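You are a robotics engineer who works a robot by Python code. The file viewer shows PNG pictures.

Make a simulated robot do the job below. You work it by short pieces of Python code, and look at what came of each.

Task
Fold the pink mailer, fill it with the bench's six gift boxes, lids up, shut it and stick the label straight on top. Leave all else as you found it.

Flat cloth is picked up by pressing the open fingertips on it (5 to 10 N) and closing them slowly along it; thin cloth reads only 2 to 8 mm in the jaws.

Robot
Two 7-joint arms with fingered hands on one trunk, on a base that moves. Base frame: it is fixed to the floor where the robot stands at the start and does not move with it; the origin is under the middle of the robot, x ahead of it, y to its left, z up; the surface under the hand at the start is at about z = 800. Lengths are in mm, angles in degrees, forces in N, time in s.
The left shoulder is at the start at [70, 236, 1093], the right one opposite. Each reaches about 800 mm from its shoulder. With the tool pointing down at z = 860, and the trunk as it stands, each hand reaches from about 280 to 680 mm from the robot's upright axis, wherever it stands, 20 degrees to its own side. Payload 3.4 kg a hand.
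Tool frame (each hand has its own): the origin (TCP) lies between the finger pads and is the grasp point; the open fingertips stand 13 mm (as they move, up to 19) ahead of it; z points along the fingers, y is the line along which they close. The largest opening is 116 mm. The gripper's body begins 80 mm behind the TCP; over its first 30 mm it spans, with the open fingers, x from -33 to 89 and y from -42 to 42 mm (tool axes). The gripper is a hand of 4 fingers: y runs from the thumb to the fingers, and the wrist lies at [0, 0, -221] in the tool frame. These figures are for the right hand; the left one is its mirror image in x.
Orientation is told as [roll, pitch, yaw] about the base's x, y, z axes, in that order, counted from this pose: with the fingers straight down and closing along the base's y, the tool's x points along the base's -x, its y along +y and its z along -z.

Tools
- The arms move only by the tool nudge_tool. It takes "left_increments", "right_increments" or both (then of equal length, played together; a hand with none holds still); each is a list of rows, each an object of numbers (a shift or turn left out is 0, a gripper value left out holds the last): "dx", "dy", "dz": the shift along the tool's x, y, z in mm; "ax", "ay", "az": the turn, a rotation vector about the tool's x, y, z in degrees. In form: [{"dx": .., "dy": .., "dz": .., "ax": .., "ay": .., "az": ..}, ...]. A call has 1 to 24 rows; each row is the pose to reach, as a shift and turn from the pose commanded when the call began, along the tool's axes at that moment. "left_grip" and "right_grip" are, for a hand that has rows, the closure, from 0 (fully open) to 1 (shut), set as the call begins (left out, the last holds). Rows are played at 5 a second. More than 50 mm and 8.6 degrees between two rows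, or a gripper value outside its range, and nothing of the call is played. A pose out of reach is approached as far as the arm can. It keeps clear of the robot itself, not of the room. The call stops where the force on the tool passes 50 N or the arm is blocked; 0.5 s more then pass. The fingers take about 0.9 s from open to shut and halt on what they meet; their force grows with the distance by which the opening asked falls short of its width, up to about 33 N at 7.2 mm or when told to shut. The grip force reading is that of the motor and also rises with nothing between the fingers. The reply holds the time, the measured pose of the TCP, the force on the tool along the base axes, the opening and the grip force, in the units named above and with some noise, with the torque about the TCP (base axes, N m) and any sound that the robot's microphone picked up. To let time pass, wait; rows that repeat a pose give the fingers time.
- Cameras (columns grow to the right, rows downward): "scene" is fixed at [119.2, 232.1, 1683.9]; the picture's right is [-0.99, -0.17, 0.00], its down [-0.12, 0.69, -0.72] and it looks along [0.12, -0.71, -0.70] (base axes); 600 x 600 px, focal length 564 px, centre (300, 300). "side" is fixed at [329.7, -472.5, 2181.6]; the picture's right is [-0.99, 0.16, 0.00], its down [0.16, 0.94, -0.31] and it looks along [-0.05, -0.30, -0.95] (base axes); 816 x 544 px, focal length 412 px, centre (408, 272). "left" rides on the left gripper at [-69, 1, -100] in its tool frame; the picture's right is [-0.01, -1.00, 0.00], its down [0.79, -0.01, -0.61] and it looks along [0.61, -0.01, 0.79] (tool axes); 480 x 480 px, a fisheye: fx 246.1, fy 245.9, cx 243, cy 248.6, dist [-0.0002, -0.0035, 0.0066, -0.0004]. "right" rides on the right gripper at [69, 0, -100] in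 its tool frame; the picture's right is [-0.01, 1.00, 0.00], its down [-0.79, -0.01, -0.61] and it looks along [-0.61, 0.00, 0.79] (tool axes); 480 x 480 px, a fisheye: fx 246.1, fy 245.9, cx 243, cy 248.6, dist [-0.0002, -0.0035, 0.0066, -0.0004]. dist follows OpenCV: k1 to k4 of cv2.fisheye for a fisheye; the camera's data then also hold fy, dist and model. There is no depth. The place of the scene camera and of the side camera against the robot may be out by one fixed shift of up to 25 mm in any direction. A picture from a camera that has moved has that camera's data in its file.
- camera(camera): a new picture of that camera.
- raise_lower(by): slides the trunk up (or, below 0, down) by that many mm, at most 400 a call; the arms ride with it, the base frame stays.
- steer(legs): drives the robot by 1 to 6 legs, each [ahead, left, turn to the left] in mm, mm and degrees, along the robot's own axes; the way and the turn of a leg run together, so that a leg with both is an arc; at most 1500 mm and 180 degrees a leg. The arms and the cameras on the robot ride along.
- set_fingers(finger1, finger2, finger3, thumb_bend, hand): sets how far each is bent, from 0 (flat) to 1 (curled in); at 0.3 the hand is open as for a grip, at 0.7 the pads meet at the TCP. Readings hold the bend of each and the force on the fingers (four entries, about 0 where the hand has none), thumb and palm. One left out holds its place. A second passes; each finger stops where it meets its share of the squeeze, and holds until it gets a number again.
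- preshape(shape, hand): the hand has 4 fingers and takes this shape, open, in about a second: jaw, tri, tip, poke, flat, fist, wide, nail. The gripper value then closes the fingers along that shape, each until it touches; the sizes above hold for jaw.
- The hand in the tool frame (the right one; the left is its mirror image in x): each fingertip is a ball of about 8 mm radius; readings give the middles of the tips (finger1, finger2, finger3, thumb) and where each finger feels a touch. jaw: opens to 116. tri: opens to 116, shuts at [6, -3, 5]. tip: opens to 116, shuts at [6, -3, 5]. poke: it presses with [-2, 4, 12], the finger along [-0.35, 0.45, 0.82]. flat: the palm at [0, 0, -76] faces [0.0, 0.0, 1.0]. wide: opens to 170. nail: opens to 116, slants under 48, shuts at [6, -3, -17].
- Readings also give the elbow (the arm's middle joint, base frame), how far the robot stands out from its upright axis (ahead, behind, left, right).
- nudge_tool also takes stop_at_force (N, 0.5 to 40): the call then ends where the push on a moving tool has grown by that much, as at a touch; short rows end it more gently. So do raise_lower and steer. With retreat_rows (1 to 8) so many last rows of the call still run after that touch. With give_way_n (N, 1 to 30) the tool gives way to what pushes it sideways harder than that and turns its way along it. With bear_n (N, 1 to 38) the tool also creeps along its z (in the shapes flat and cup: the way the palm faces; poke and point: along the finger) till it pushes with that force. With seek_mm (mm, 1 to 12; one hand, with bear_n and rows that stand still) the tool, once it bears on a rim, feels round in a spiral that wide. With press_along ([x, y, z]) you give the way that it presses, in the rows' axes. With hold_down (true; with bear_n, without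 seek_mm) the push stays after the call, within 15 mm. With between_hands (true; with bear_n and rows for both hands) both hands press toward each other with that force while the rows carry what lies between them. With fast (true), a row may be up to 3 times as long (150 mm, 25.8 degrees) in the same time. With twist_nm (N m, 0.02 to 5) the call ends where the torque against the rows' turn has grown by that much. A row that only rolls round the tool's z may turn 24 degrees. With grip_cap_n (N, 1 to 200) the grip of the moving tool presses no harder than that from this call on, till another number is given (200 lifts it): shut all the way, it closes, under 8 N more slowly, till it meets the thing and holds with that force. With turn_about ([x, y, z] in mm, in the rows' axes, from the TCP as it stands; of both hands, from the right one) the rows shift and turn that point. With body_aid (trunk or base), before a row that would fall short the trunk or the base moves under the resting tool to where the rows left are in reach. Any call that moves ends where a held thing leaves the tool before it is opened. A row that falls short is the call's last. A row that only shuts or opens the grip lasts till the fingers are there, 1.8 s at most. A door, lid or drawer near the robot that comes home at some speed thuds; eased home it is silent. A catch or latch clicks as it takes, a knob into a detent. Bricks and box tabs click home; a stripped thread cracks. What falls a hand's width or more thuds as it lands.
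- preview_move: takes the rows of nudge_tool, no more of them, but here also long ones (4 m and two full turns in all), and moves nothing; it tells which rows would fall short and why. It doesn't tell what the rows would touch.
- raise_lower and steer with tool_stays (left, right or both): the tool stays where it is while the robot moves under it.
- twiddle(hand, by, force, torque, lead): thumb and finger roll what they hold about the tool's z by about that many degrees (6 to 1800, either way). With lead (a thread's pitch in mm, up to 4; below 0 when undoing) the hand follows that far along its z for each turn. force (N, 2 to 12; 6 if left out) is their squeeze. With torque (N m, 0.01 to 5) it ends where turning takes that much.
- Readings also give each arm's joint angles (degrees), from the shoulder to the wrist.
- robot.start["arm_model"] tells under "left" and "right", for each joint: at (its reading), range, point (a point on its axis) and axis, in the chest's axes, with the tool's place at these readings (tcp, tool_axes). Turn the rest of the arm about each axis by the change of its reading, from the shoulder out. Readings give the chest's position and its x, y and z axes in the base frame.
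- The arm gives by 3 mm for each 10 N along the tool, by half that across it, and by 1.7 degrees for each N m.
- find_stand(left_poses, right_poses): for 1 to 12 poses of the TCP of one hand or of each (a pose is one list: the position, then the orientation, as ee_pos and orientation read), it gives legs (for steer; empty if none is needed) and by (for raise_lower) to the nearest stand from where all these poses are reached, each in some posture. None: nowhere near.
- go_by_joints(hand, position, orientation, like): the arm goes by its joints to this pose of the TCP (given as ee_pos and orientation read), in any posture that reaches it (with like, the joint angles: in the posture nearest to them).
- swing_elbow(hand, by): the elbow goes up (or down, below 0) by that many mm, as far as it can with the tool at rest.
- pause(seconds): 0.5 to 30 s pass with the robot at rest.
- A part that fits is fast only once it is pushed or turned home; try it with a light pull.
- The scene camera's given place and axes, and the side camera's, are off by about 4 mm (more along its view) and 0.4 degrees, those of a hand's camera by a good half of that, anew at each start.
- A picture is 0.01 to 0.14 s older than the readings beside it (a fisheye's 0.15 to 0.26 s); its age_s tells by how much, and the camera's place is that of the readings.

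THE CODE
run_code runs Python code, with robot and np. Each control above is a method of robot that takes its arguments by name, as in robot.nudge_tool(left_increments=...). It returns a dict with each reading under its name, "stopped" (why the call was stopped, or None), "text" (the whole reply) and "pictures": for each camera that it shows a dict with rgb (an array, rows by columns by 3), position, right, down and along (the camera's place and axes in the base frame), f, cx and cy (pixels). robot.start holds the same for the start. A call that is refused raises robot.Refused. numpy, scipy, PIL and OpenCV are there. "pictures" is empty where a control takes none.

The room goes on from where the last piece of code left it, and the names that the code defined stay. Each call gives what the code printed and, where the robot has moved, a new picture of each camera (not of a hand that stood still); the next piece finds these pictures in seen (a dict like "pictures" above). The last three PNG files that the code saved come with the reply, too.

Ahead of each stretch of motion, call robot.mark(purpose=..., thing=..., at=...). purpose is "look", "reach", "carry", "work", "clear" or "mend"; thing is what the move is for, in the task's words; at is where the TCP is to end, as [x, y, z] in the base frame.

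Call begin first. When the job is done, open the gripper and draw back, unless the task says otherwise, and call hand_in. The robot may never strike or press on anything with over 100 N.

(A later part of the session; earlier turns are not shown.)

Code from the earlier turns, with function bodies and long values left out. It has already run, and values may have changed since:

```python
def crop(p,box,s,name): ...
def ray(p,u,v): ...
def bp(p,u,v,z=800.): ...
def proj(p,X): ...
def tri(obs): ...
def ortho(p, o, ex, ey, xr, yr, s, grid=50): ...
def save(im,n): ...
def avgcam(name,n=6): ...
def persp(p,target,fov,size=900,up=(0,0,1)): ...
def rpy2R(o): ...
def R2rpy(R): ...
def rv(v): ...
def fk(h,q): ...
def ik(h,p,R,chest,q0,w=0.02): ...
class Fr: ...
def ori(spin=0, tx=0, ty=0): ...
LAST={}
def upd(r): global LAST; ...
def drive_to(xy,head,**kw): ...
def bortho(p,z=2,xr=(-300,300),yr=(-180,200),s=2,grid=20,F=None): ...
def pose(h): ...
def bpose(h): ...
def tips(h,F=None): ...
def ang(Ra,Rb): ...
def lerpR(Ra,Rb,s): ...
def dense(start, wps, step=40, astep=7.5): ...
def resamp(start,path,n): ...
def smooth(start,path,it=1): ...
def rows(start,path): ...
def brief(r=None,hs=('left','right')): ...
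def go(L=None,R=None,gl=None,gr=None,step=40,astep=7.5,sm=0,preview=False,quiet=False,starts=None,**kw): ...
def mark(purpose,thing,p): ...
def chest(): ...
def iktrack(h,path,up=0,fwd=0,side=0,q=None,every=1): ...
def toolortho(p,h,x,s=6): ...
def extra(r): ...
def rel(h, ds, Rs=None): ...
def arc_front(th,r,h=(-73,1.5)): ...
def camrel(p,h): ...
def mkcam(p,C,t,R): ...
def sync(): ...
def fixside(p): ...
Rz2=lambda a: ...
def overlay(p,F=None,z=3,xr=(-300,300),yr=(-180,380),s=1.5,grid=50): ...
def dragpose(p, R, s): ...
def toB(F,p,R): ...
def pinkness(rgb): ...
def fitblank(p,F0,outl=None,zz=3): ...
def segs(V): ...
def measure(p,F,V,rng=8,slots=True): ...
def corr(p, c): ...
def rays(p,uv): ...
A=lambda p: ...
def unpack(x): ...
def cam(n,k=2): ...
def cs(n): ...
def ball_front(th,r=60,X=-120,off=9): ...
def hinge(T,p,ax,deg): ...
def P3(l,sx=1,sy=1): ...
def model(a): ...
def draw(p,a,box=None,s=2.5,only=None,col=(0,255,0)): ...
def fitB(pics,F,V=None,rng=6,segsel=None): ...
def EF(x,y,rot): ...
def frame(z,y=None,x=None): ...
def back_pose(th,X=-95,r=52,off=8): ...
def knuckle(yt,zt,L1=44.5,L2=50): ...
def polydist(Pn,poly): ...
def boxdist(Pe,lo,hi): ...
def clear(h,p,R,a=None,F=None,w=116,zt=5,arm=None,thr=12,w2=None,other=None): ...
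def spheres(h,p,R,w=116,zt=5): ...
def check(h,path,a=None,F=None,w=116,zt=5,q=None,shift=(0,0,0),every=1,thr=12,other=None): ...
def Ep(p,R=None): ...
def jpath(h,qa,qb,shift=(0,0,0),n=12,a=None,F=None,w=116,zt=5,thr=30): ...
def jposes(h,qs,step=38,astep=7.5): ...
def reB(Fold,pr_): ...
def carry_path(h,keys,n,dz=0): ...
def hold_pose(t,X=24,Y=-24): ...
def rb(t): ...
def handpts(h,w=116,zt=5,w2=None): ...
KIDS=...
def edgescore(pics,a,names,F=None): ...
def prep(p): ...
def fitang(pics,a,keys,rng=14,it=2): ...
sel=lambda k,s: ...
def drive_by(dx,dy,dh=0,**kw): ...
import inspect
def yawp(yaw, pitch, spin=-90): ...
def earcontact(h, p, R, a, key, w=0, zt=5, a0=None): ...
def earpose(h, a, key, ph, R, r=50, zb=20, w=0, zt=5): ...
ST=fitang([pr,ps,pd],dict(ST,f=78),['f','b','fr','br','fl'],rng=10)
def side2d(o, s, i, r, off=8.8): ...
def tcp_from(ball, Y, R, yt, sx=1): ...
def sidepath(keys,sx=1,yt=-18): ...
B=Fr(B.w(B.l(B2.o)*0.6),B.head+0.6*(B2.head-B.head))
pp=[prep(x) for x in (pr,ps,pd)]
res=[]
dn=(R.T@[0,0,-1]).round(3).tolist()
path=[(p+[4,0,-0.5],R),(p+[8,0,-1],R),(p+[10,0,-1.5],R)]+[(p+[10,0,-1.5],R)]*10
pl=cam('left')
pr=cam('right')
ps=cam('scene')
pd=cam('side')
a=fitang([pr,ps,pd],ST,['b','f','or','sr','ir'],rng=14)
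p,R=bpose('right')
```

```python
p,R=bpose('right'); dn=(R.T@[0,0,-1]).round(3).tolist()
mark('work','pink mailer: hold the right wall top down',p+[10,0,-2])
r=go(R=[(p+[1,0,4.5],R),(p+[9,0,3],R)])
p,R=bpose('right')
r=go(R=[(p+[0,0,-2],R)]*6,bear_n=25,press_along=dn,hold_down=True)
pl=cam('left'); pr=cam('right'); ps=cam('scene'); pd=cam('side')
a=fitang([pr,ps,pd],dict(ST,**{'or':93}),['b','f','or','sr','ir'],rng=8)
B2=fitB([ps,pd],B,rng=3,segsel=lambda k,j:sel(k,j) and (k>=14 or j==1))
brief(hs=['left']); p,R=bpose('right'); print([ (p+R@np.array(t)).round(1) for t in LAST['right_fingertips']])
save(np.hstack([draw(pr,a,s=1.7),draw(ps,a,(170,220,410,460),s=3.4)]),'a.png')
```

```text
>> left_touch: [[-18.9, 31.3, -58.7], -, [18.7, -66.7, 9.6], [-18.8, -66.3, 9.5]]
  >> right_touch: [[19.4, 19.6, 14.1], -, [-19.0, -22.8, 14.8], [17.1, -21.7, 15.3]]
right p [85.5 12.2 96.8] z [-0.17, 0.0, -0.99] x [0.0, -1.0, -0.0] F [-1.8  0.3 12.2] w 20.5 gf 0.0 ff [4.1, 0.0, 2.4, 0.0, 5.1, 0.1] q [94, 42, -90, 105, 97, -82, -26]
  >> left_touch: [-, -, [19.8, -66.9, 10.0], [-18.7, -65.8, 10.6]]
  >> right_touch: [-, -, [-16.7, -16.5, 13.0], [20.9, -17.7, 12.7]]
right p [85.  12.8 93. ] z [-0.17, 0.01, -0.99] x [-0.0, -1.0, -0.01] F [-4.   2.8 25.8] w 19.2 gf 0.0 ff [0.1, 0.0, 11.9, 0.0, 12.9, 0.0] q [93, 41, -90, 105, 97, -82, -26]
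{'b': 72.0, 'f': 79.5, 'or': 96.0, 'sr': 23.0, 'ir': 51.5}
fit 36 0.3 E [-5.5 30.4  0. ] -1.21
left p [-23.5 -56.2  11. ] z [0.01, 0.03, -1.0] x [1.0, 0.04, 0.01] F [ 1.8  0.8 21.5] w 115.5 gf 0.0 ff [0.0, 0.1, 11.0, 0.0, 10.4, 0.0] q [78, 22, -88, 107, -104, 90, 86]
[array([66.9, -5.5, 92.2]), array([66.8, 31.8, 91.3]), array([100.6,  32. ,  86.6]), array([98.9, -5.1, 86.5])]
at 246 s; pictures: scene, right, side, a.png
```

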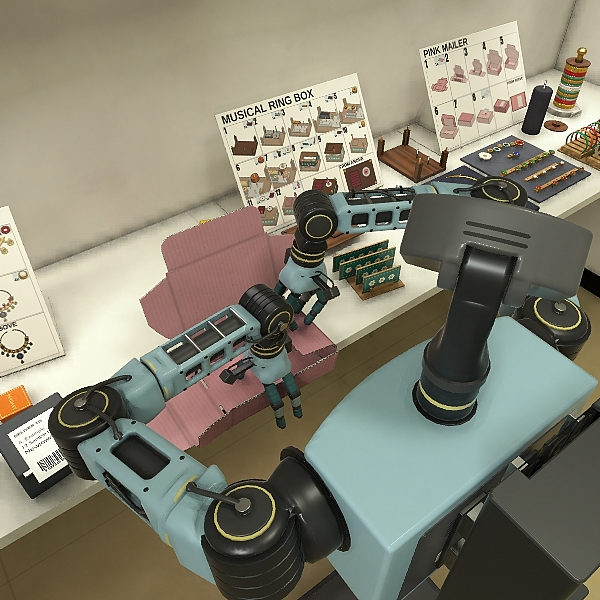

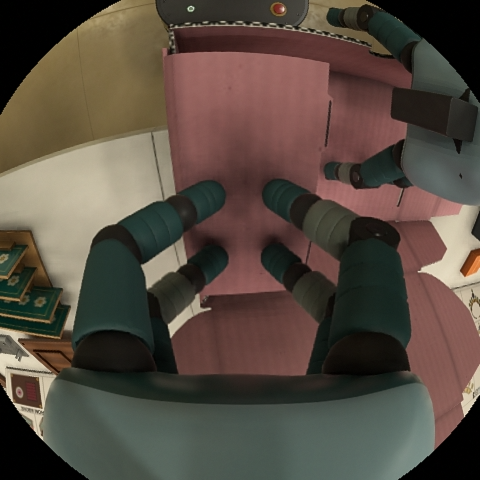

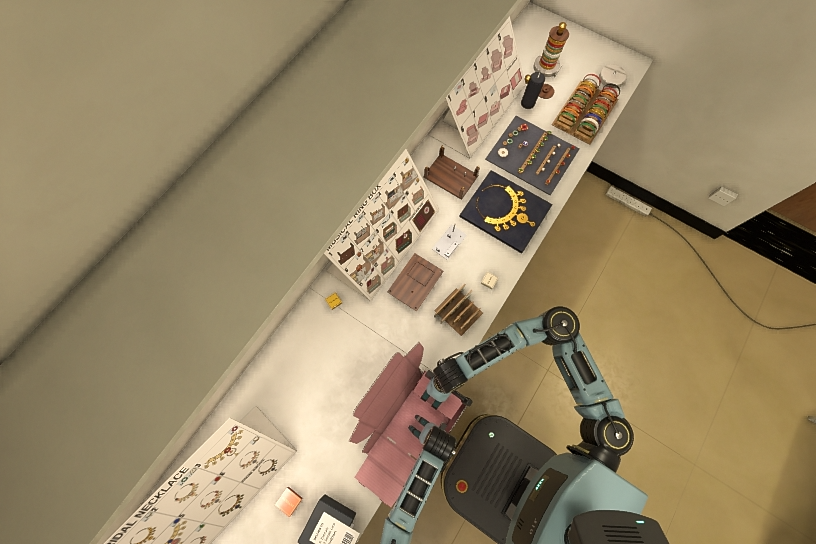

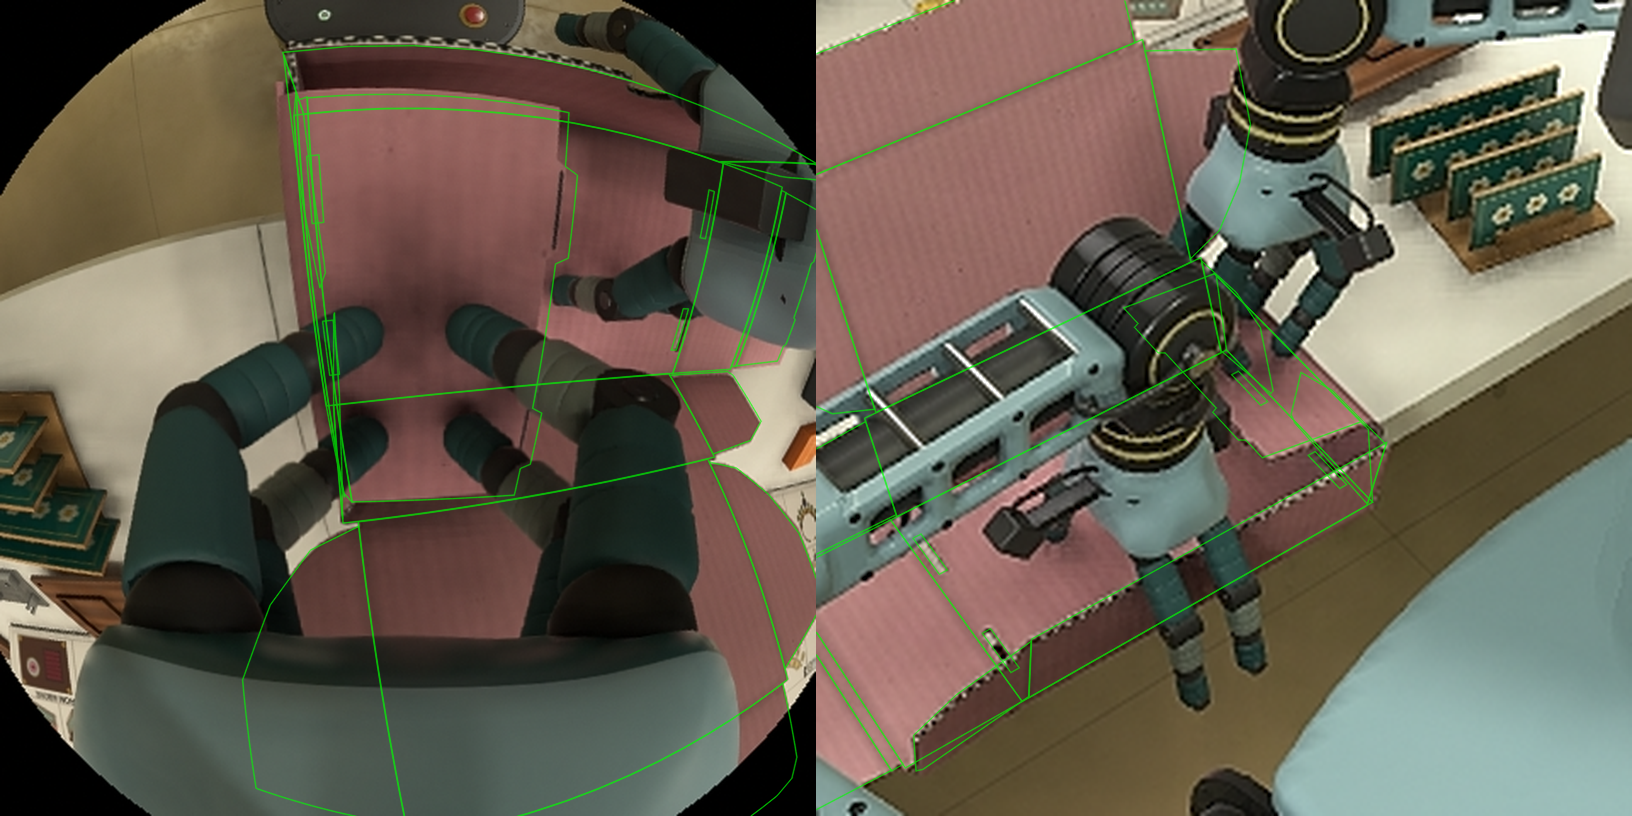

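```python
mark('reach','pink mailer: front left ear',(-170,-124,36))
r=upd(robot.preshape(shape='jaw',hand='left')); extra(r)
pl=cam('left'); pr=cam('right'); ps=cam('scene'); pd=cam('side')
a=fitang([pr,ps,pd],dict(a,**{'or':93}),['b','f'],rng=14)
brief(); p,R=bpose('right'); print([ (p+R@np.array(t)).round(1) for t in LAST['right_fingertips']], LAST.get('right_still pressing with'))
```

```text
>> left_touch: [-, -, [18.5, -69.0, 8.9], [-16.9, -69.0, 8.1]]
  >> right_touch: [-, -, [-16.8, -20.4, 14.3], [20.9, -20.1, 13.1]]
{'b': 71.5, 'f': 80.0}
left p [-25.1 -56.9  10.8] z [0.0, 0.03, -1.0] x [1.0, 0.04, 0.01] F [ 2.  -3.9 18.7] w 114.7 gf 0.1 ff [0.0, 0.0, 7.9, 0.1, 10.9, 0.1] q [77, 22, -89, 107, -104, 90, 86]
right p [85.8 12.3 95.4] z [-0.16, 0.01, -0.99] x [0.0, -1.0, -0.01] F [-1.9  3.8 27.5] w 21.9 gf 0.0 ff [0.0, 0.0, 12.3, 0.0, 14.3, 0.0] q [93, 41, -90, 105, 97, -82, -26]
[array([67.8, -6.1, 94.5]), array([67.5, 31.3, 93.6]), array([103.2,  31.5,  87.2]), array([102.8,  -5.3,  89. ])] 25
at 247 s; pictures: scene, side
```

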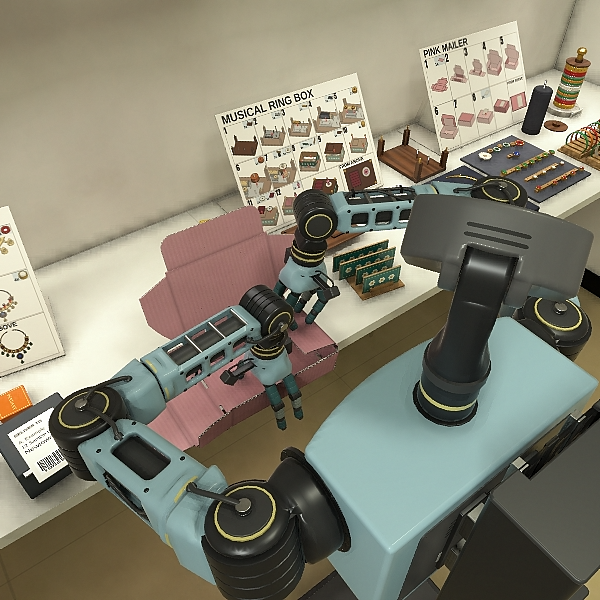

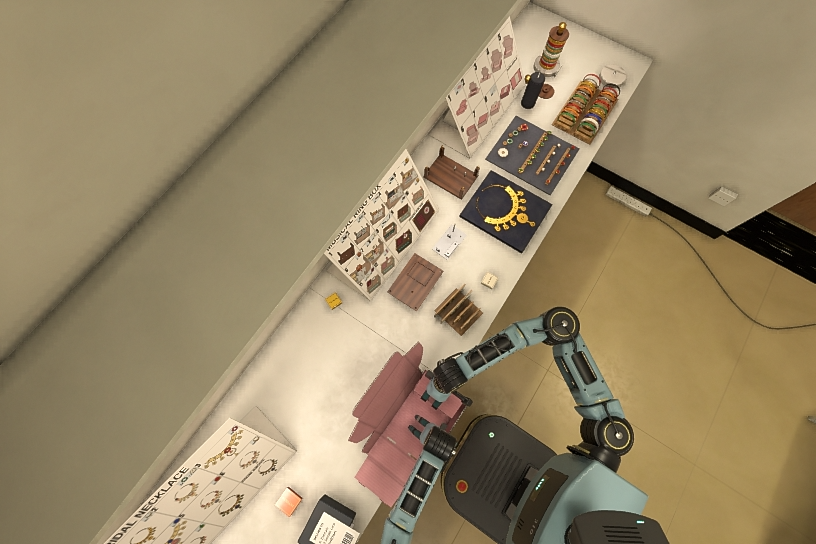

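```python
B=fitB([ps,pd],B,rng=3,segsel=lambda k,j:sel(k,j) and (k>=14 or j==1))
ST.update(b=71.5,f=79,fr=93,br=98,fl=-6,bl=0); ST.update({'or':93,'sr':23,'ir':54})
def yawl(yaw,pitch): return rv([0,0,-yaw])@ori(90,0,-pitch)   # mirror of yawp for the left hand
def mir(W): return [((-w[0][0],w[0][1],w[0][2]),)+tuple(w[1:]) for w in W]
Rsp=spheres('right',*bpose('right'),w=20); S=bpose('left')
WL1=[((-28,-55,50),ori(0)),((-50,-58,104),ori(8))]
WL2=[((-115,-85,108),ori(45,0,-8)),((-172,-120,90),yawl(-14,30)),((-174,-128,40),yawl(-18,46))]
PL1=dense(S,WL1); PL2=smooth(PL1[-1],dense(PL1[-1],WL2),1)
q=check('left',PL1,ST,other=Rsp,every=2)
q=check('left',PL2,ST,w=[max(12,116-24*i) for i in range(len(PL2))],other=Rsp,q=q,every=3)
WL3=[((-170,-108,31),yawl(-20,50),20),((-168,-85,31),None,15),((-160,-58,31),None,15),((-146,-35,31),None,15),((-128,-23,31),None,15),((-112,-21,31),None,12),((-103,-23,31),None,9)]
PL3=dense(PL2[-1],WL3)
for p,R in PL3:
    c=earcontact('left',p,R,dict(ST,f=82),'fl',w=12); print(p.round(),c,{k:v for k,v in clear('left',p,R,dict(ST,fl=c[0] if c else -5),w=12,other=Rsp,thr=6).items() if not k.endswith('-fl')})
q=check('left',PL3,None,w=12,q=q,other=Rsp,every=4,thr=6)
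r=go(L=PL1+PL2,preview=True,step=49,astep=8.5)
```

```text
fit 37 0.42 E [-5.5 30.7  0. ] -1.1
0 [-28. -55.  50.] [81, 22, -85, 105, -98, 94, 83]  {}
2 [-50. -58. 104.] [85, 26, -80, 109, -91, 99, 91]  {}
0 [-61. -62. 105.] [84, 29, -79, 112, -91, 99, 97]  {}
3 [-93. -76. 107.] [82, 39, -76, 120, -89, 96, 113]  {}
6 [-121.  -89.  106.] [79, 50, -73, 127, -87, 91, 128]  {}
9 [-140. -101.  100.] [75, 62, -71, 133, -85, 82, 140]  {}
12 [-159. -112.   94.] [71, 76, -70, 139, -83, 70, 152]  {}
14 [-171. -120.   86.] [64, 84, -67, 142, -83, 63, 158] ERR 3.8 {}
15 [-173. -123.   73.] [55, 89, -64, 142, -80, 53, 151] ERR 6.7 {'tip-fl': 10}
16 [-173. -125.   57.] [46, 93, -64, 142, -78, 42, 143] ERR 6.3 {'fing-fl': 11, 'tip-fl': 5}
17 [-174. -128.   40.] [41, 97, -67, 142, -74, 31, 134] ERR 2.7 {'fing-fl': 7, 'tip-fl': 9}
[-172. -118.   36.] (np.float64(-6.0), 'fing', 58, 55, np.float64(-9.8)) {}
[-170. -108.   31.] (np.float64(3.5), 'fing', 55, 50, np.float64(-10.0)) {}
[-169.  -96.   31.] (np.float64(15.5), 'fing', 54, 48, np.float64(-10.1)) {}
[-168.  -85.   31.] (np.float64(27.5), 'tip', 52, 34, np.float64(-9.4)) {}
[-164.  -72.   31.] (np.float64(42.0), 'tip', 54, 33, np.float64(-9.5)) {}
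[-160.  -58.   31.] (np.float64(54.0), 'tip', 59, 31, np.float64(-9.4)) {}
[-153.  -46.   31.] (np.float64(65.0), 'tip', 64, 29, np.float64(-9.4)) {}
[-146.  -35.   31.] (np.float64(79.0), 'tip', 32, 32, np.float64(-9.5)) {}
[-137.  -29.   31.] (np.float64(95.0), 'tip', 35, 32, np.float64(-9.5)) {}
[-128.  -23.   31.] (np.float64(106.5), 'tip', 41, 31, np.float64(-9.4)) {}
[-120.  -22.   31.] (np.float64(116.0), 'tip', 43, 31, np.float64(-9.2)) {}
[-112.  -21.   31.] (np.float64(124.5), 'tip', 47, 31, np.float64(-9.5)) {}
[-108.  -22.   31.] (np.float64(129.5), 'tip', 48, 31, np.float64(-9.4)) {}
[-103.  -23.   31.] (np.float64(134.5), 'tip', 49, 31, np.float64(-9.6)) {}
0 [-172. -118.   36.] [40, 95, -68, 141, -75, 28, 134]  {}
4 [-164.  -72.   31.] [42, 86, -67, 132, -76, 31, 136]  {}
8 [-137.  -29.   31.] [46, 74, -67, 124, -83, 36, 144]  {}
12 [-108.  -22.   31.] [48, 68, -68, 123, -91, 37, 152]  {}
13 [-103.  -23.   31.] [48, 67, -68, 124, -92, 37, 154]  {}
21 rows; every row is in reach
left fingertips at the last pose, as now bent (base frame): [[288.0, -264.0, 879.0], [322.0, -281.0, 878.0], [360.0, -192.0, 783.0], [326.0, -176.0, 785.0]]
at 247 s; pictures: scene, side
```

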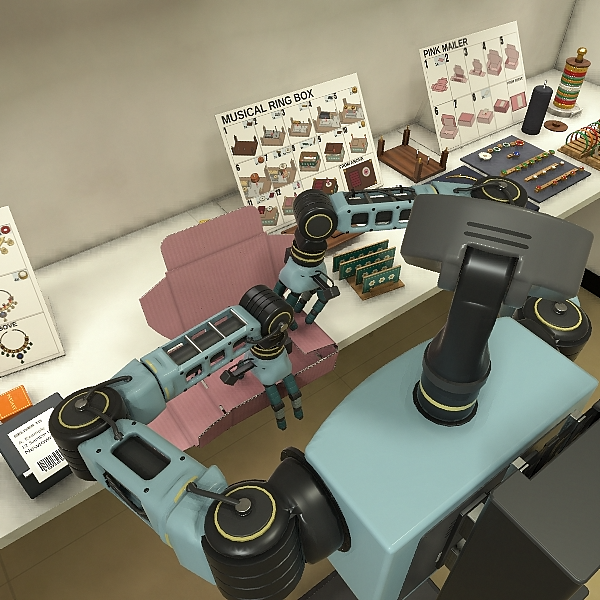

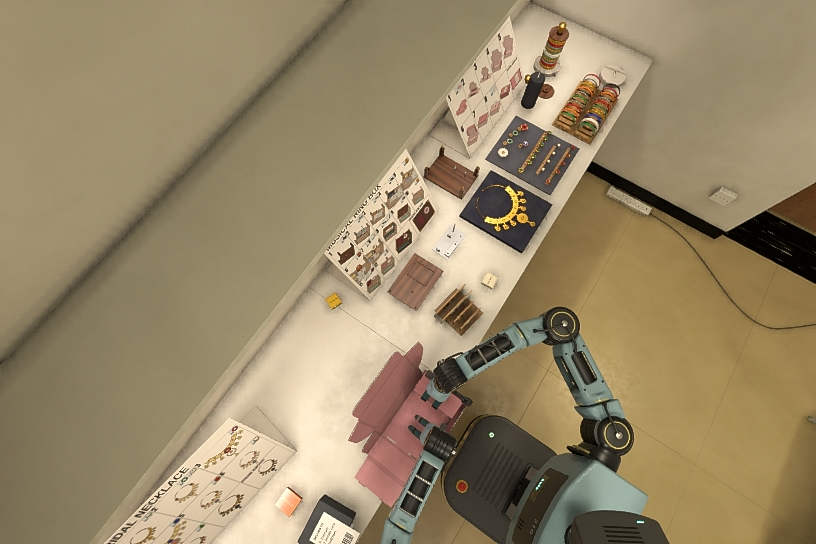

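```python
WL2=[((-115,-82,108),ori(45,0,-8)),((-170,-118,92),yawl(-3,32)),((-172,-128,42),yawl(-5,48))]
PL2=smooth(PL1[-1],dense(PL1[-1],WL2),1)
q=check('left',PL1,ST,other=Rsp,every=20)
q=check('left',PL2,ST,w=[max(12,116-24*i) for i in range(len(PL2))],other=Rsp,q=q,every=4)
WL3=[((-168,-108,31),yawl(-9,50),20),((-168,-85,31),yawl(-15,50),15),((-160,-58,31),yawl(-20,50),15),((-146,-35,31),None,15),((-128,-23,31),None,15),((-112,-21,31),None,12),((-103,-23,31),None,9)]
q=check('left',dense(PL2[-1],WL3),None,w=12,q=q,other=Rsp,every=4,thr=6)
mark('reach','pink mailer: front left ear',(-172,-128,42))
r=go(L=PL1,step=49,astep=8.5)
r=go(L=PL2,gl=0.9,step=49,astep=8.5)
print(LAST['left_bend'],LAST['left_fingertips'])
pl=cam('left'); pr=cam('right'); ps=cam('scene'); pd=cam('side')
B2=fitB([ps,pd],B,rng=4,segsel=lambda k,j:sel(k,j) and (k>=14 or j==1))
a=fitang([pl,pr,ps,pd],ST,['b','f','fl','bl'],rng=10)
brief(hs=['right'])
save(np.hstack([draw(pl,a,s=1.7),draw(ps,a,(130,220,370,460),s=3.4)]),'a.png')
```

```text
0 [-28. -55.  50.] [81, 22, -85, 105, -98, 94, 83]  {}
2 [-50. -58. 104.] [85, 26, -80, 109, -91, 99, 91]  {}
0 [-61. -62. 105.] [84, 29, -79, 112, -91, 99, 96]  {}
4 [-104.  -78.  107.] [82, 43, -75, 122, -88, 95, 118]  {}
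8 [-136.  -96.  102.] [76, 59, -71, 130, -84, 85, 132]  {}
12 [-163. -114.   94.] [69, 78, -70, 137, -77, 69, 142]  {}
14 [-171. -121.   75.] [64, 87, -73, 138, -73, 56, 136]  {'tip-fl': 8}
15 [-171. -125.   59.] [60, 90, -77, 137, -69, 48, 127]  {'fing-fl': 10, 'tip-fl': 6}
16 [-172. -128.   42.] [57, 92, -81, 135, -62, 42, 115]  {'fing-fl': 9, 'tip-fl': 11}
0 [-170. -118.   36.] [57, 90, -81, 134, -62, 39, 116]  {}
4 [-164.  -72.   31.] [57, 85, -82, 130, -71, 32, 130]  {}
8 [-137.  -29.   31.] [60, 75, -81, 124, -80, 33, 143]  {}
12 [-108.  -22.   31.] [61, 69, -82, 123, -88, 33, 152]  {}
13 [-103.  -23.   31.] [61, 68, -83, 124, -89, 33, 154]  {}
  >> right_touch: [-, -, [-18.7, -19.6, 13.4], [15.7, -20.6, 14.0]]
left p [-50.2 -53.5  93.4] z [-0.0, -0.05, -1.0] x [0.99, 0.15, -0.01] F [0.1 0.5 1.4] w 115.1 gf 0.0 ff [0.0, 0.0, 0.1, 0.0, 0.1, 0.0] q [84, 26, -80, 107, -90, 99, 89]
  >> right_touch: [-, -, [-17.5, -20.0, 13.5], [18.2, -20.3, 14.4]]
left p [-173.2 -127.7   43.9] z [0.74, 0.06, -0.67] x [-0.09, 1.0, 0.0] F [-0.1  0.5 -0.4] w 13.1 gf 0.0 ff [0.0, 0.0, 0.1, 0.0, 0.1, 0.1] q [53, 92, -76, 136, -62, 42, 115]
[0.66, 0.66, 0.66, 0.65] [[-18.5, 14.2, 5.2], [18.7, 12.9, 4.5], [18.3, -14.7, 4.5], [-18.6, -13.7, 3.8]]
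fit 50 0.62 E [-5.5 25.7  0. ] -2.29
{'b': 73.5, 'f': 77.5, 'fl': -3.5, 'bl': -2.0}
right p [85.2  6.4 94.2] z [-0.16, 0.01, -0.99] x [-0.02, -1.0, -0.01] F [-2.5  0.1 24.2] w 20.5 gf 0.1 ff [0.1, 0.0, 11.4, 0.1, 12.6, 0.0] q [93, 41, -90, 105, 97, -82, -26]
at 255 s; pictures: scene, left, side, a.png
```

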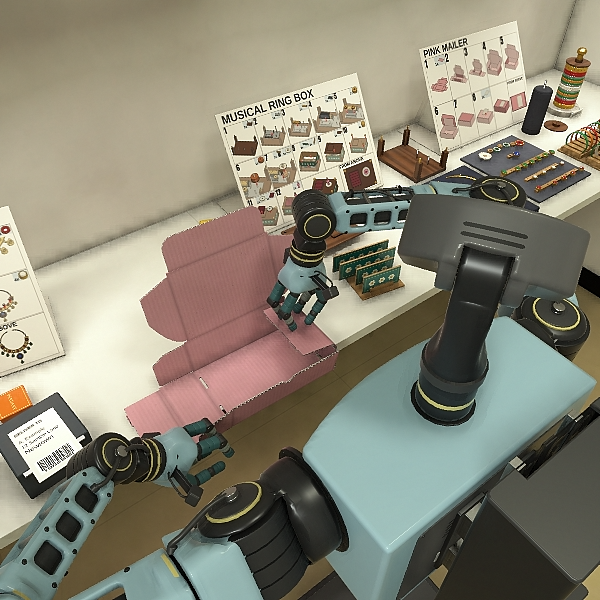

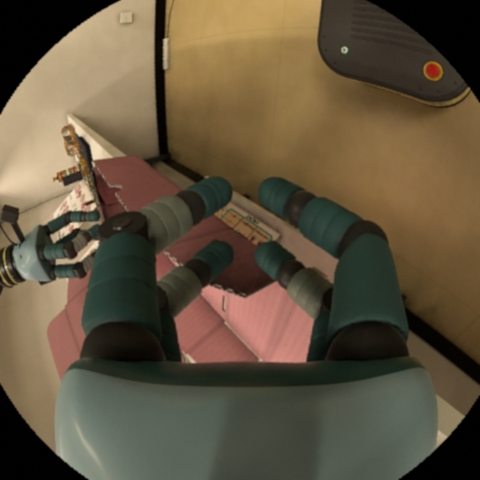

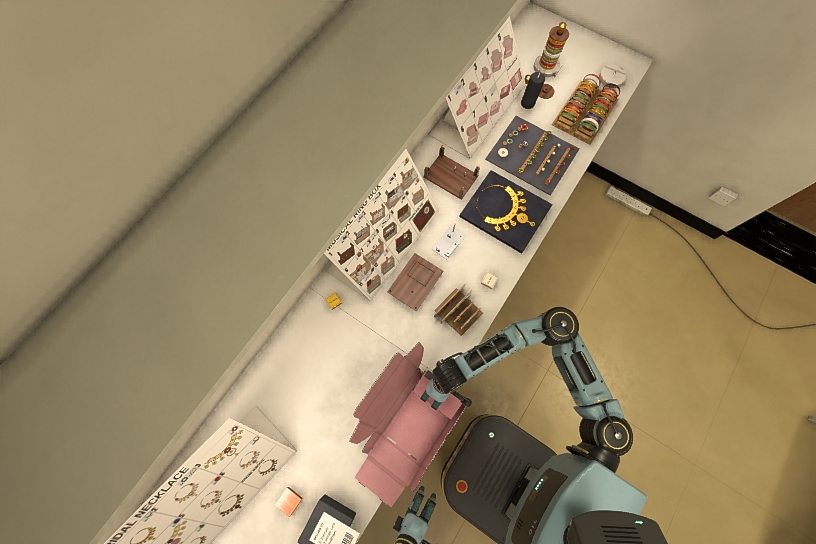

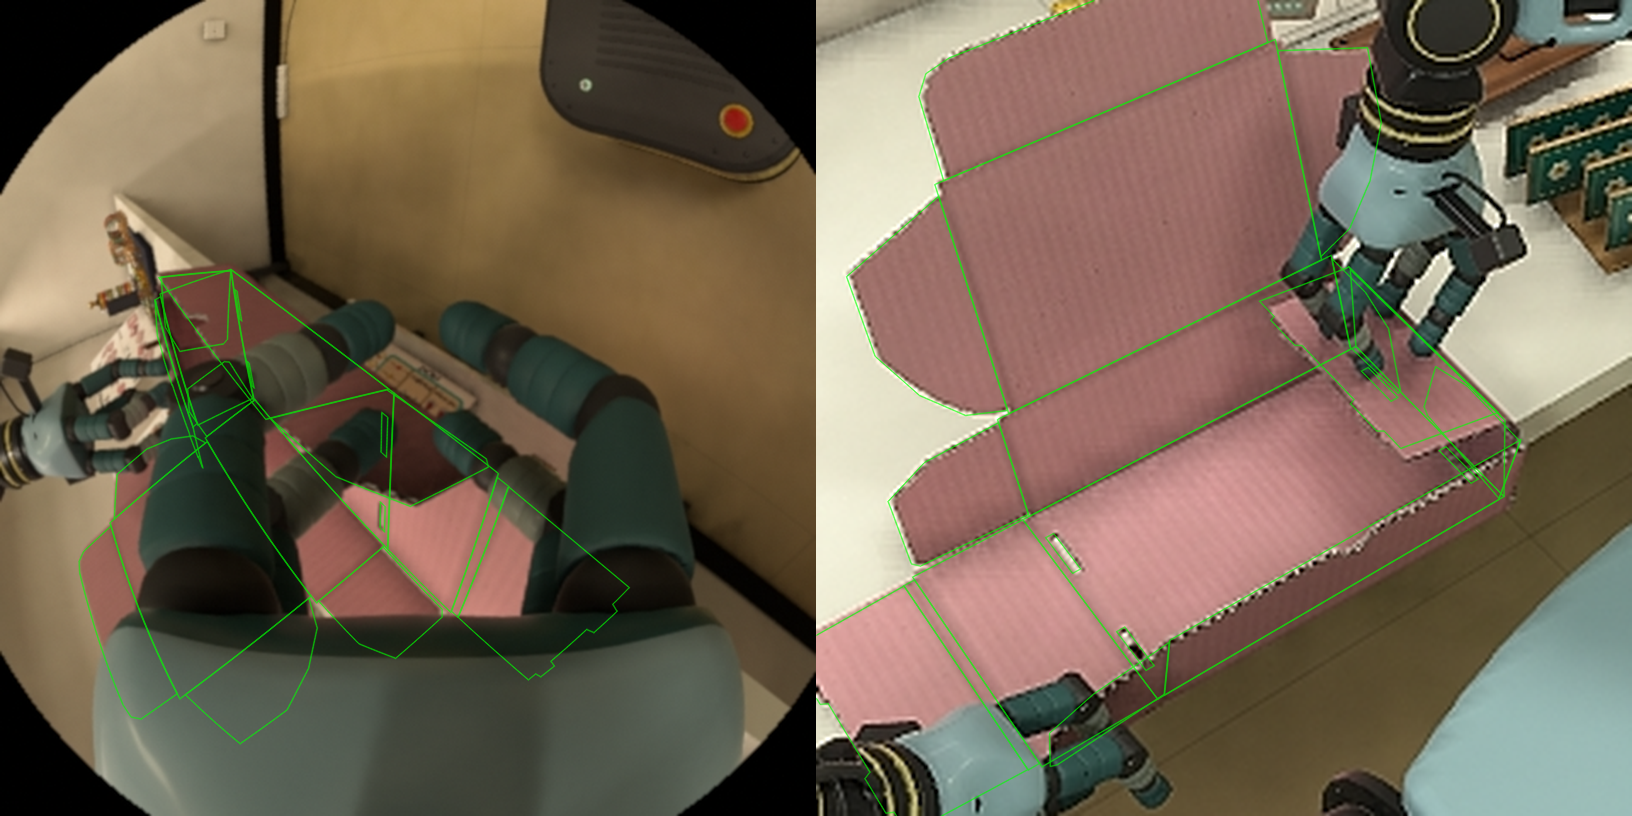

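```python
selL=lambda k,j:sel(k,j) and (k>=14 or j==1)
B=fitB([ps,pd],B2,rng=3,segsel=selL)
ST=fitang([pl,pr,ps,pd],ST,['b','f','fl','bl'],rng=6)
mark('work','pink mailer: fold the front left ear in',(-103,-23,31))
r=go(L=WL3,stop_at_force=7)
pl=cam('left'); pr=cam('right'); ps=cam('scene'); pd=cam('side')
B2=fitB([ps,pd],B,rng=5,segsel=selL); B=B2
a=fitang([pl,pr,ps,pd],dict(ST,fl=133),['b','f','fl','bl'],rng=10)
brief(hs=['right'])
save(np.hstack([draw(pl,a,s=1.7),draw(ps,a,(130,220,370,460),s=3.4)]),'a.png')
```

```text
fit 50 0.63 E [-5.5 25.6  0. ] -2.33
{'b': 72.0, 'f': 82.0, 'fl': -6.5, 'bl': -1.5}
  >> left_touch: [[-23.0, 16.2, 14.5], -, -, -]
  >> right_touch: [-, -, [-17.4, -18.7, 14.5], [17.6, -18.7, 13.9]]
left p [-103.   -21.3   31. ] z [0.72, 0.26, -0.65] x [-0.34, 0.94, 0.0] F [-0.6 -0.2  0.5] w 12.7 gf 0.0 ff [0.8, 0.1, 0.0, 0.0, 0.1, 0.0] q [57, 68, -79, 124, -89, 34, 152]
fit 33 0.31 E [-5.4 26.4  0. ] -2.41
{'b': 72.5, 'f': 84.5, 'fl': 135.5, 'bl': -1.0}
right p [84.7 13.6 93.4] z [-0.16, 0.0, -0.99] x [0.01, -1.0, -0.0] F [-1.8 -0.4 23.7] w 21.5 gf 0.0 ff [0.0, 0.0, 10.4, 0.0, 13.2, 0.1] q [93, 41, -91, 105, 96, -82, -26]
at 261 s; pictures: scene, left, side, a.png
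```

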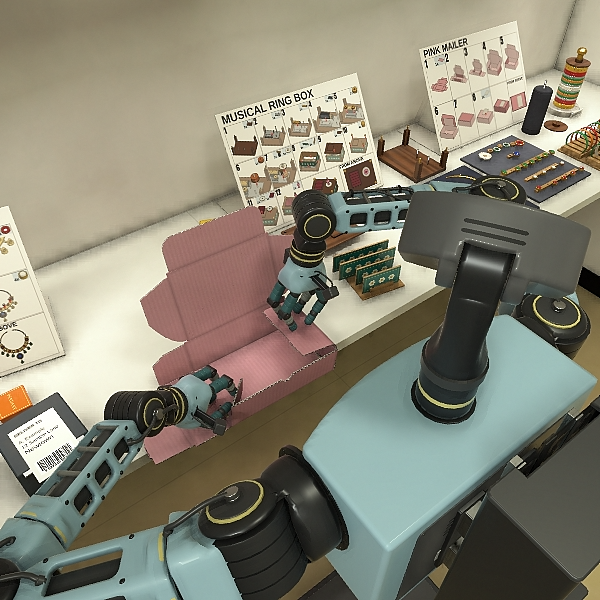

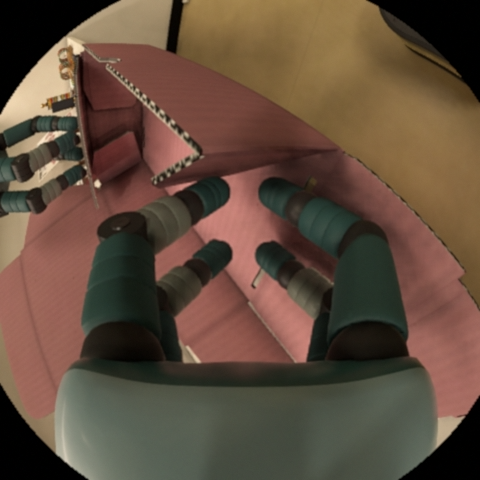

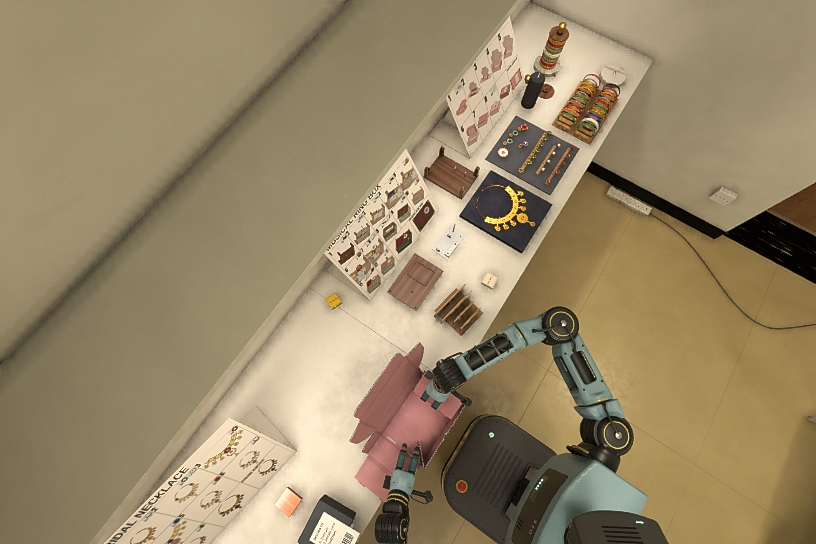

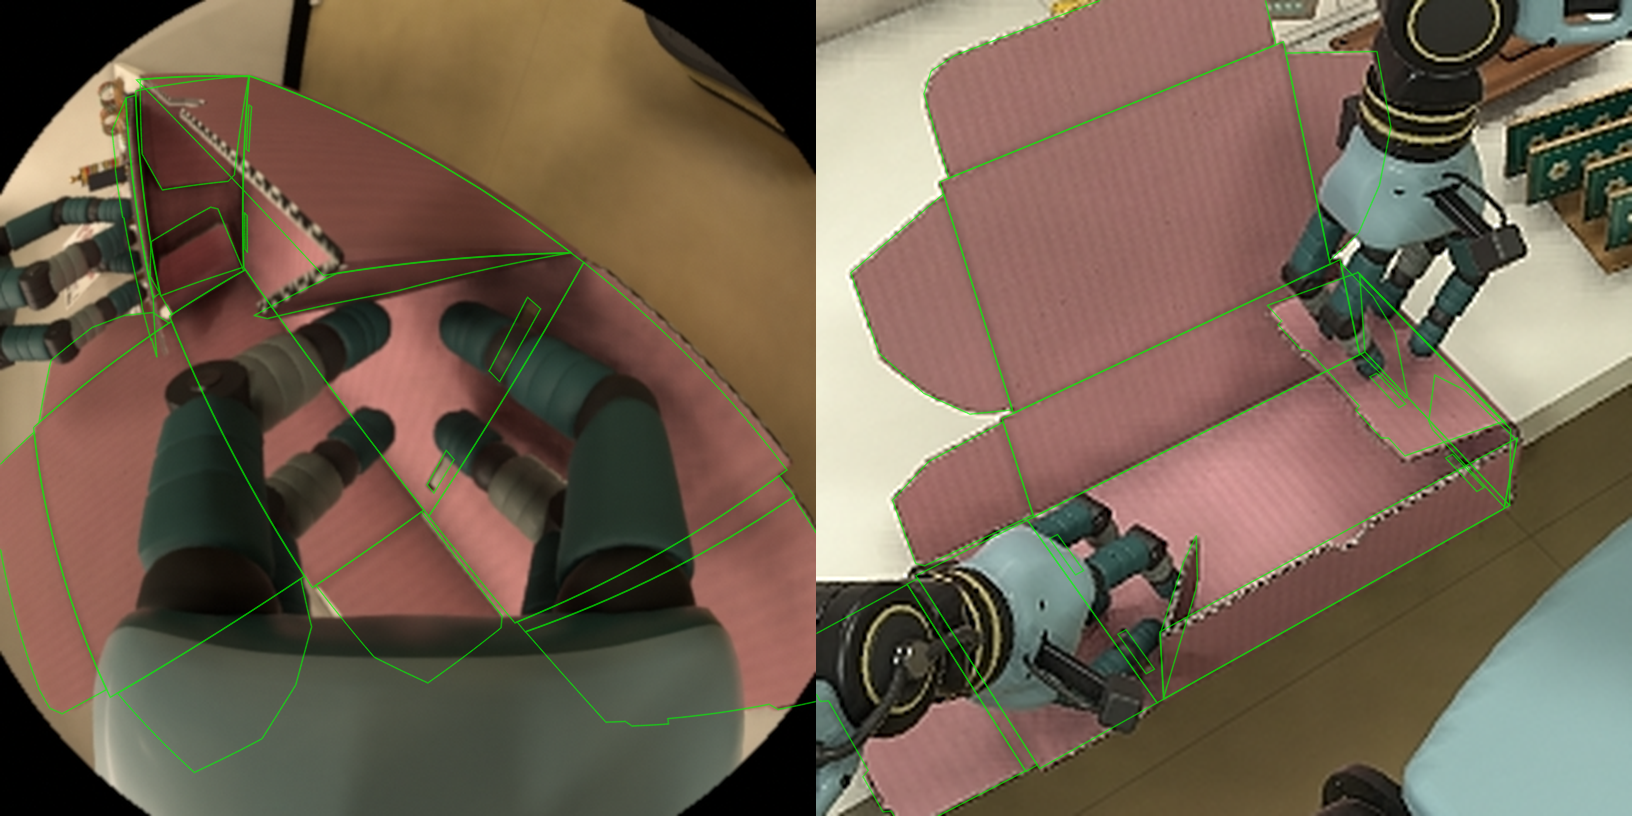

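```python
ST.update(a); ST.update(fl=67,f=82)
a=fitang([pl],dict(ST,br=112,fr=98),['br','fr'],rng=20)
crop(cam('left',4),(50,30,210,220),6,'a.png'); save(draw(pl,a,(50,30,210,220),6),'b.png')
Rsp=spheres('right',*bpose('right'),w=20); S=bpose('left')
WL4=[((-135,-5,35),yawl(-18,44)),((-188,15,55),yawl(-12,34)),((-214,70,66),yawl(-6,28)),((-210,122,62),yawl(-4,28)),((-180,126,40),yawl(-2,36))]
PL4=smooth(S,dense(S,WL4),1)
q=check('left',PL4,ST,w=12,other=Rsp,every=3,thr=16)
WL5=[((-163,112,34),yawl(0,42),12),((-158,98,33),yawl(3,44),8),((-157,88,32),yawl(5,45),6)]
for p,R in dense(PL4[-1],WL5):
    c=earcontact('left',p,R,ST,'bl',w=12); c2=earcontact('left',p,R,dict(ST,b=85),'bl',w=12); print(p.round(),c,c2,{k:v for k,v in clear('left',p,R,dict(ST,bl=c[0] if c else -5),w=12,other=Rsp,thr=12).items() if not k.endswith('-bl')})
q=check('left',dense(PL4[-1],WL5),None,w=12,q=q,other=Rsp,every=4,thr=16)
```

```text
{'br': 114.0, 'fr': 92.0}
0 [-134.   -7.   36.] [61, 68, -77, 119, -83, 44, 146]  {'fing-bench': 16, 'tip-bench': 14, 'knuck-fl': 16, 'fing-fl': 4, 'tip-fl': -8, 'fing-ol': 14, 'tip-ol': 12}
1 [-162.    5.   45.] [64, 68, -75, 114, -79, 53, 141]  {'fing-fl': -1, 'tip-fl': -3}
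3 [-201.   42.   60.] [71, 61, -74, 100, -77, 69, 131]  {}
4 [-210.   70.   64.] [74, 55, -75, 90, -77, 75, 126]  {'tip-bl': 14}
5 [-212.   96.   64.] [75, 50, -75, 81, -77, 77, 122]  {'tip-bl': 15}
6 [-207.  116.   60.] [76, 44, -75, 74, -77, 78, 118]  {'tip-bl': 8}
7 [-195.  124.   51.] [74, 42, -74, 69, -74, 77, 114]  {'fing-bl': 11, 'tip-bl': 7, 'knuck-dl': 14}
8 [-180.  126.   40.] [71, 40, -73, 67, -72, 75, 110]  {'fing-bl': 6, 'tip-bl': 10, 'knuck-dl': 9}
[-172.  119.   37.] (np.float64(2.5), 'fing', 47, 70, np.float64(-8.1)) None {'knuck-dl': 6}
[-163.  112.   34.] (np.float64(15.0), 'fing', 40, 65, np.float64(-10.5)) (np.float64(-4.5), 'fing', 42, 64, np.float64(-10.7)) {'tip-bench': 12, 'knuck-dl': 6, 'fing-dl': 12}
[-160.  105.   34.] (np.float64(25.5), 'fing', 39, 63, np.float64(-10.8)) (np.float64(5.5), 'fing', 39, 63, np.float64(-10.6)) {'tip-bench': 11, 'knuck-dl': 10}
[-158.   98.   33.] (np.float64(35.0), 'fing', 39, 60, np.float64(-10.6)) (np.float64(17.0), 'fing', 37, 62, np.float64(-10.8)) {'tip-bench': 10, 'knuck-dl': 6, 'fing-ol': 12, 'tip-ol': 10}
[-158.   93.   32.] (np.float64(40.5), 'fing', 41, 58, np.float64(-10.8)) (np.float64(24.0), 'fing', 37, 61, np.float64(-10.6)) {'fing-bench': 12, 'tip-bench': 10, 'knuck-dl': 3, 'fing-dl': 10, 'fing-ol': 10, 'tip-ol': 8, 'fing-sl': 12}
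[-157.   88.   32.] (np.float64(45.0), 'fing', 43, 56, np.float64(-10.7)) (np.float64(31.0), 'fing', 38, 60, np.float64(-10.8)) {'fing-bench': 11, 'tip-bench': 9, 'knuck-dl': 1, 'fing-dl': 8, 'fing-ol': 9, 'tip-ol': 8, 'fing-sl': 11, 'fing-il': 11}
0 [-172.  119.   37.] [69, 41, -71, 68, -70, 74, 109]  {'tip-bench': 15}
1 [-163.  112.   34.] [67, 41, -70, 69, -67, 73, 107]  {'fing-bench': 14, 'tip-bench': 12}
2 [-160.  105.   34.] [66, 42, -70, 70, -66, 73, 105]  {'fing-bench': 13, 'tip-bench': 11}
3 [-158.   98.   33.] [66, 42, -70, 71, -66, 74, 104]  {'fing-bench': 12, 'tip-bench': 10}
4 [-158.   93.   32.] [65, 43, -69, 72, -65, 74, 103]  {'fing-bench': 12, 'tip-bench': 10}
5 [-157.   88.   32.] [65, 43, -69, 72, -64, 74, 102]  {'fing-bench': 11, 'tip-bench': 9}
at 261 s; pictures: a.png, b.png
```

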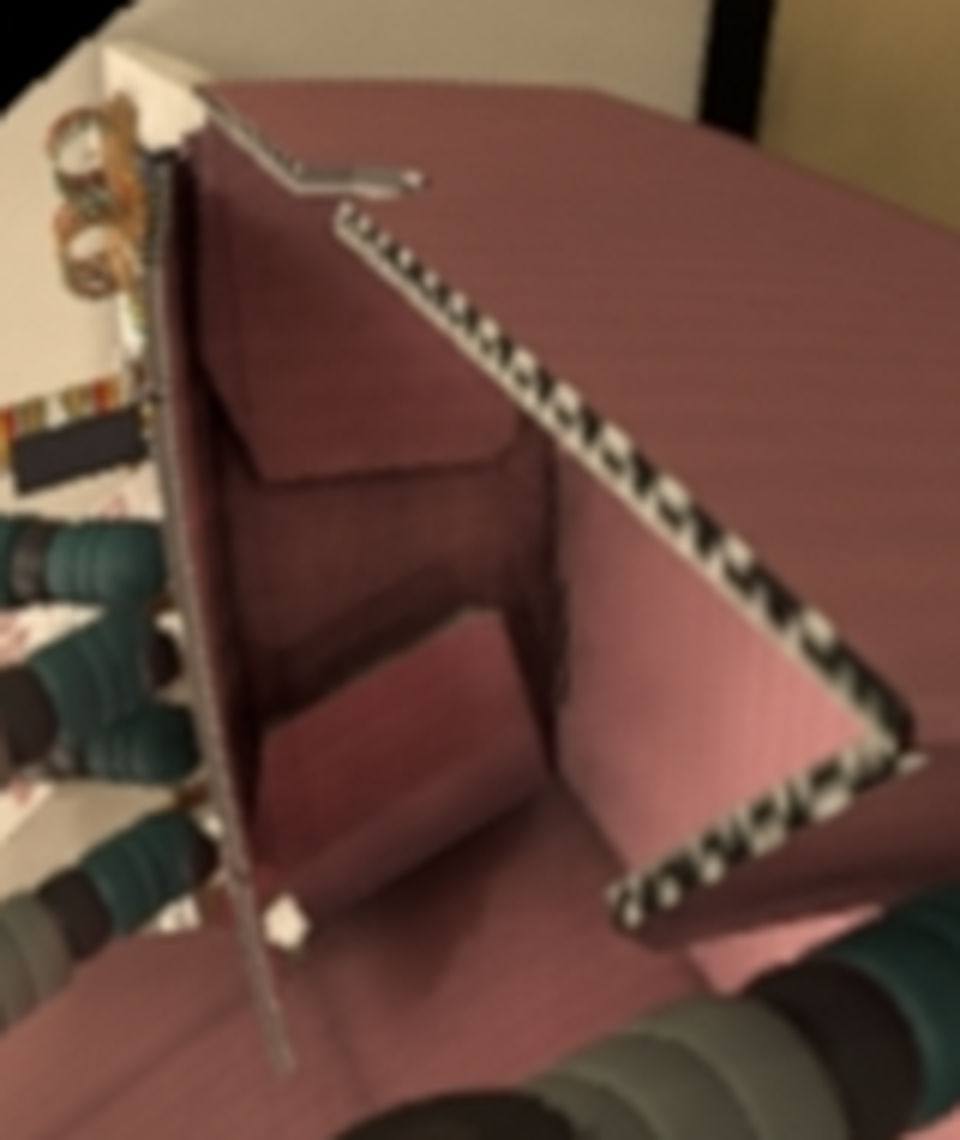

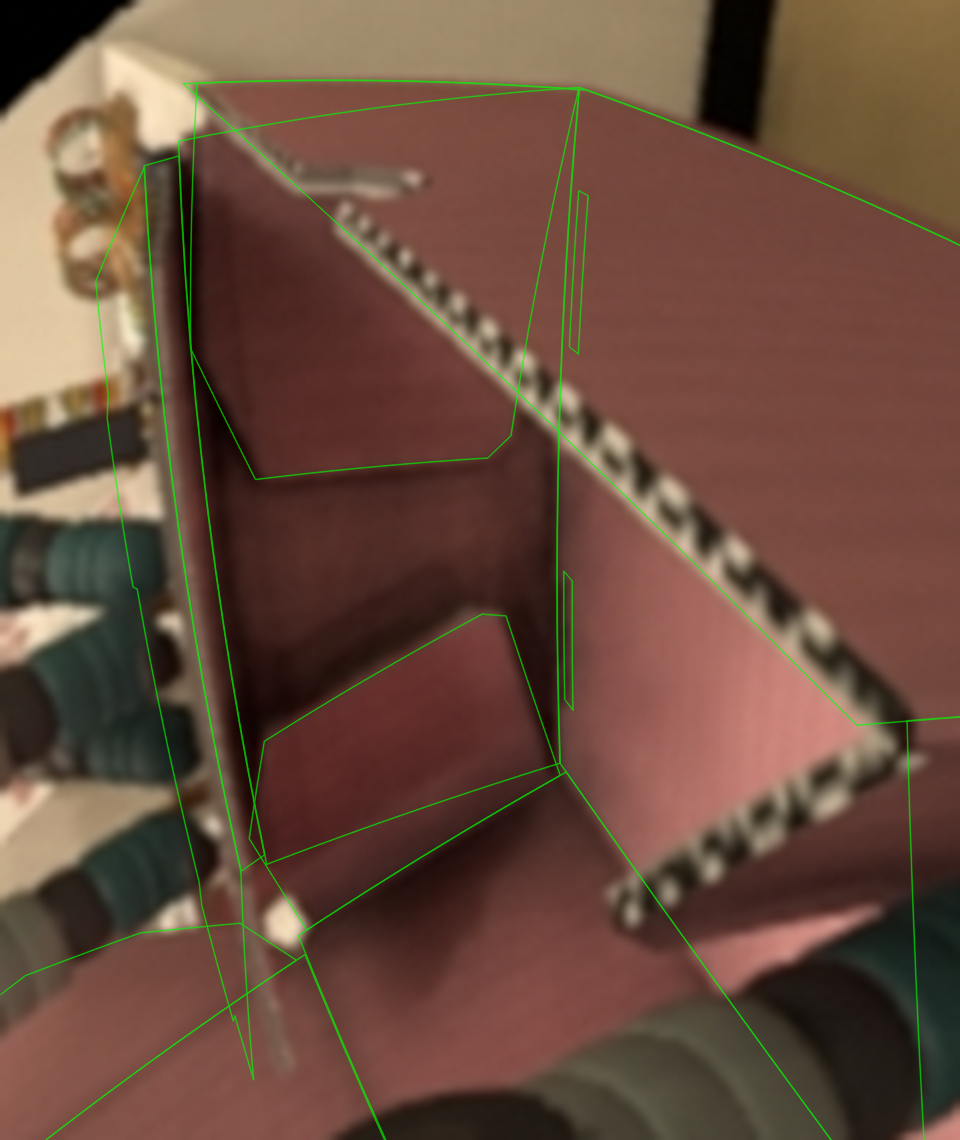

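```python
ST.update(br=114,fr=92)
WL4=[((-135,-5,35),yawl(-18,44)),((-188,15,55),yawl(-12,34)),((-215,70,66),yawl(-6,28)),((-212,125,62),yawl(-4,28)),((-182,127,40),yawl(-2,37))]
PL4=smooth(S,dense(S,WL4),1)
mark('reach','pink mailer: back left ear',(-182,127,40))
r=go(L=PL4,step=49,astep=8.5)
if np.linalg.norm(LAST['left_force'])<3 and not r['stopped']:
    mark('work','pink mailer: stand the back wall upright',(-161,99,33))
    WL5=[((-166,114,34),yawl(0,43),12),((-161,99,33),yawl(3,45),5)]
    r=go(L=WL5,R=[bpose('right')],stop_at_force=6)
pl=cam('left'); pr=cam('right'); ps=cam('scene'); pd=cam('side')
B2=fitB([ps,pd],B,rng=5,segsel=selL); B=B2
a=fitang([pl,pr,ps,pd],dict(ST,b=80,bl=20),['b','bl','f','fl'],rng=16)
p,R=bpose('right'); print([ (p+R@np.array(t)).round(1) for t in LAST['right_fingertips']], LAST.get('right_still pressing with'))
save(np.hstack([draw(pl,a,s=1.7),draw(ps,a,(130,220,370,460),s=3.4)]),'a.png')
```

```text
>> right_touch: [-, -, [-18.1, -18.6, 14.3], [17.9, -19.9, 14.2]]
left p [-182.   125.7   39.8] z [0.6, 0.02, -0.8] x [-0.03, 1.0, 0.0] F [ 0.1  0.1 -0.1] w 12.1 gf 0.1 ff [0.1, 0.0, 0.0, 0.1, 0.0, 0.0] q [72, 42, -74, 68, -70, 74, 110]
  >> left_touch: [[-26.8, 33.1, -14.7], -, -, -]
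  >> right_touch: [-, -, [-18.6, -18.7, 13.6], [19.0, -18.8, 13.9]]
left p [-160.3  100.    34.3] z [0.71, -0.04, -0.71] x [0.05, 1.0, 0.0] F [-0.5  1.9 -0.3] w 12.8 gf 0.1 ff [1.2, 0.1, 0.0, 0.0, 0.0, 0.0] q [67, 43, -71, 71, -63, 74, 103]
right p [84.9 13.5 93.6] z [-0.16, 0.0, -0.99] x [0.01, -1.0, -0.0] F [-1.3 -1.9 24.5] w 19.6 gf 0.0 ff [0.1, 0.0, 7.5, 0.0, 16.5, 0.0] q [93, 41, -90, 105, 97, -83, -26]
fit 66 0.3 E [-5.1 25.7  0. ] -2.45
{'b': 72.5, 'bl': 32.0, 'f': 85.5, 'fl': 68.0}
[array([66.6, -4.2, 92.8]), array([66.1, 33.1, 91.7]), array([101. ,  33. ,  86.1]), array([102. ,  -4.4,  86.5])] 25
at 266 s; pictures: scene, left, side, a.png
```

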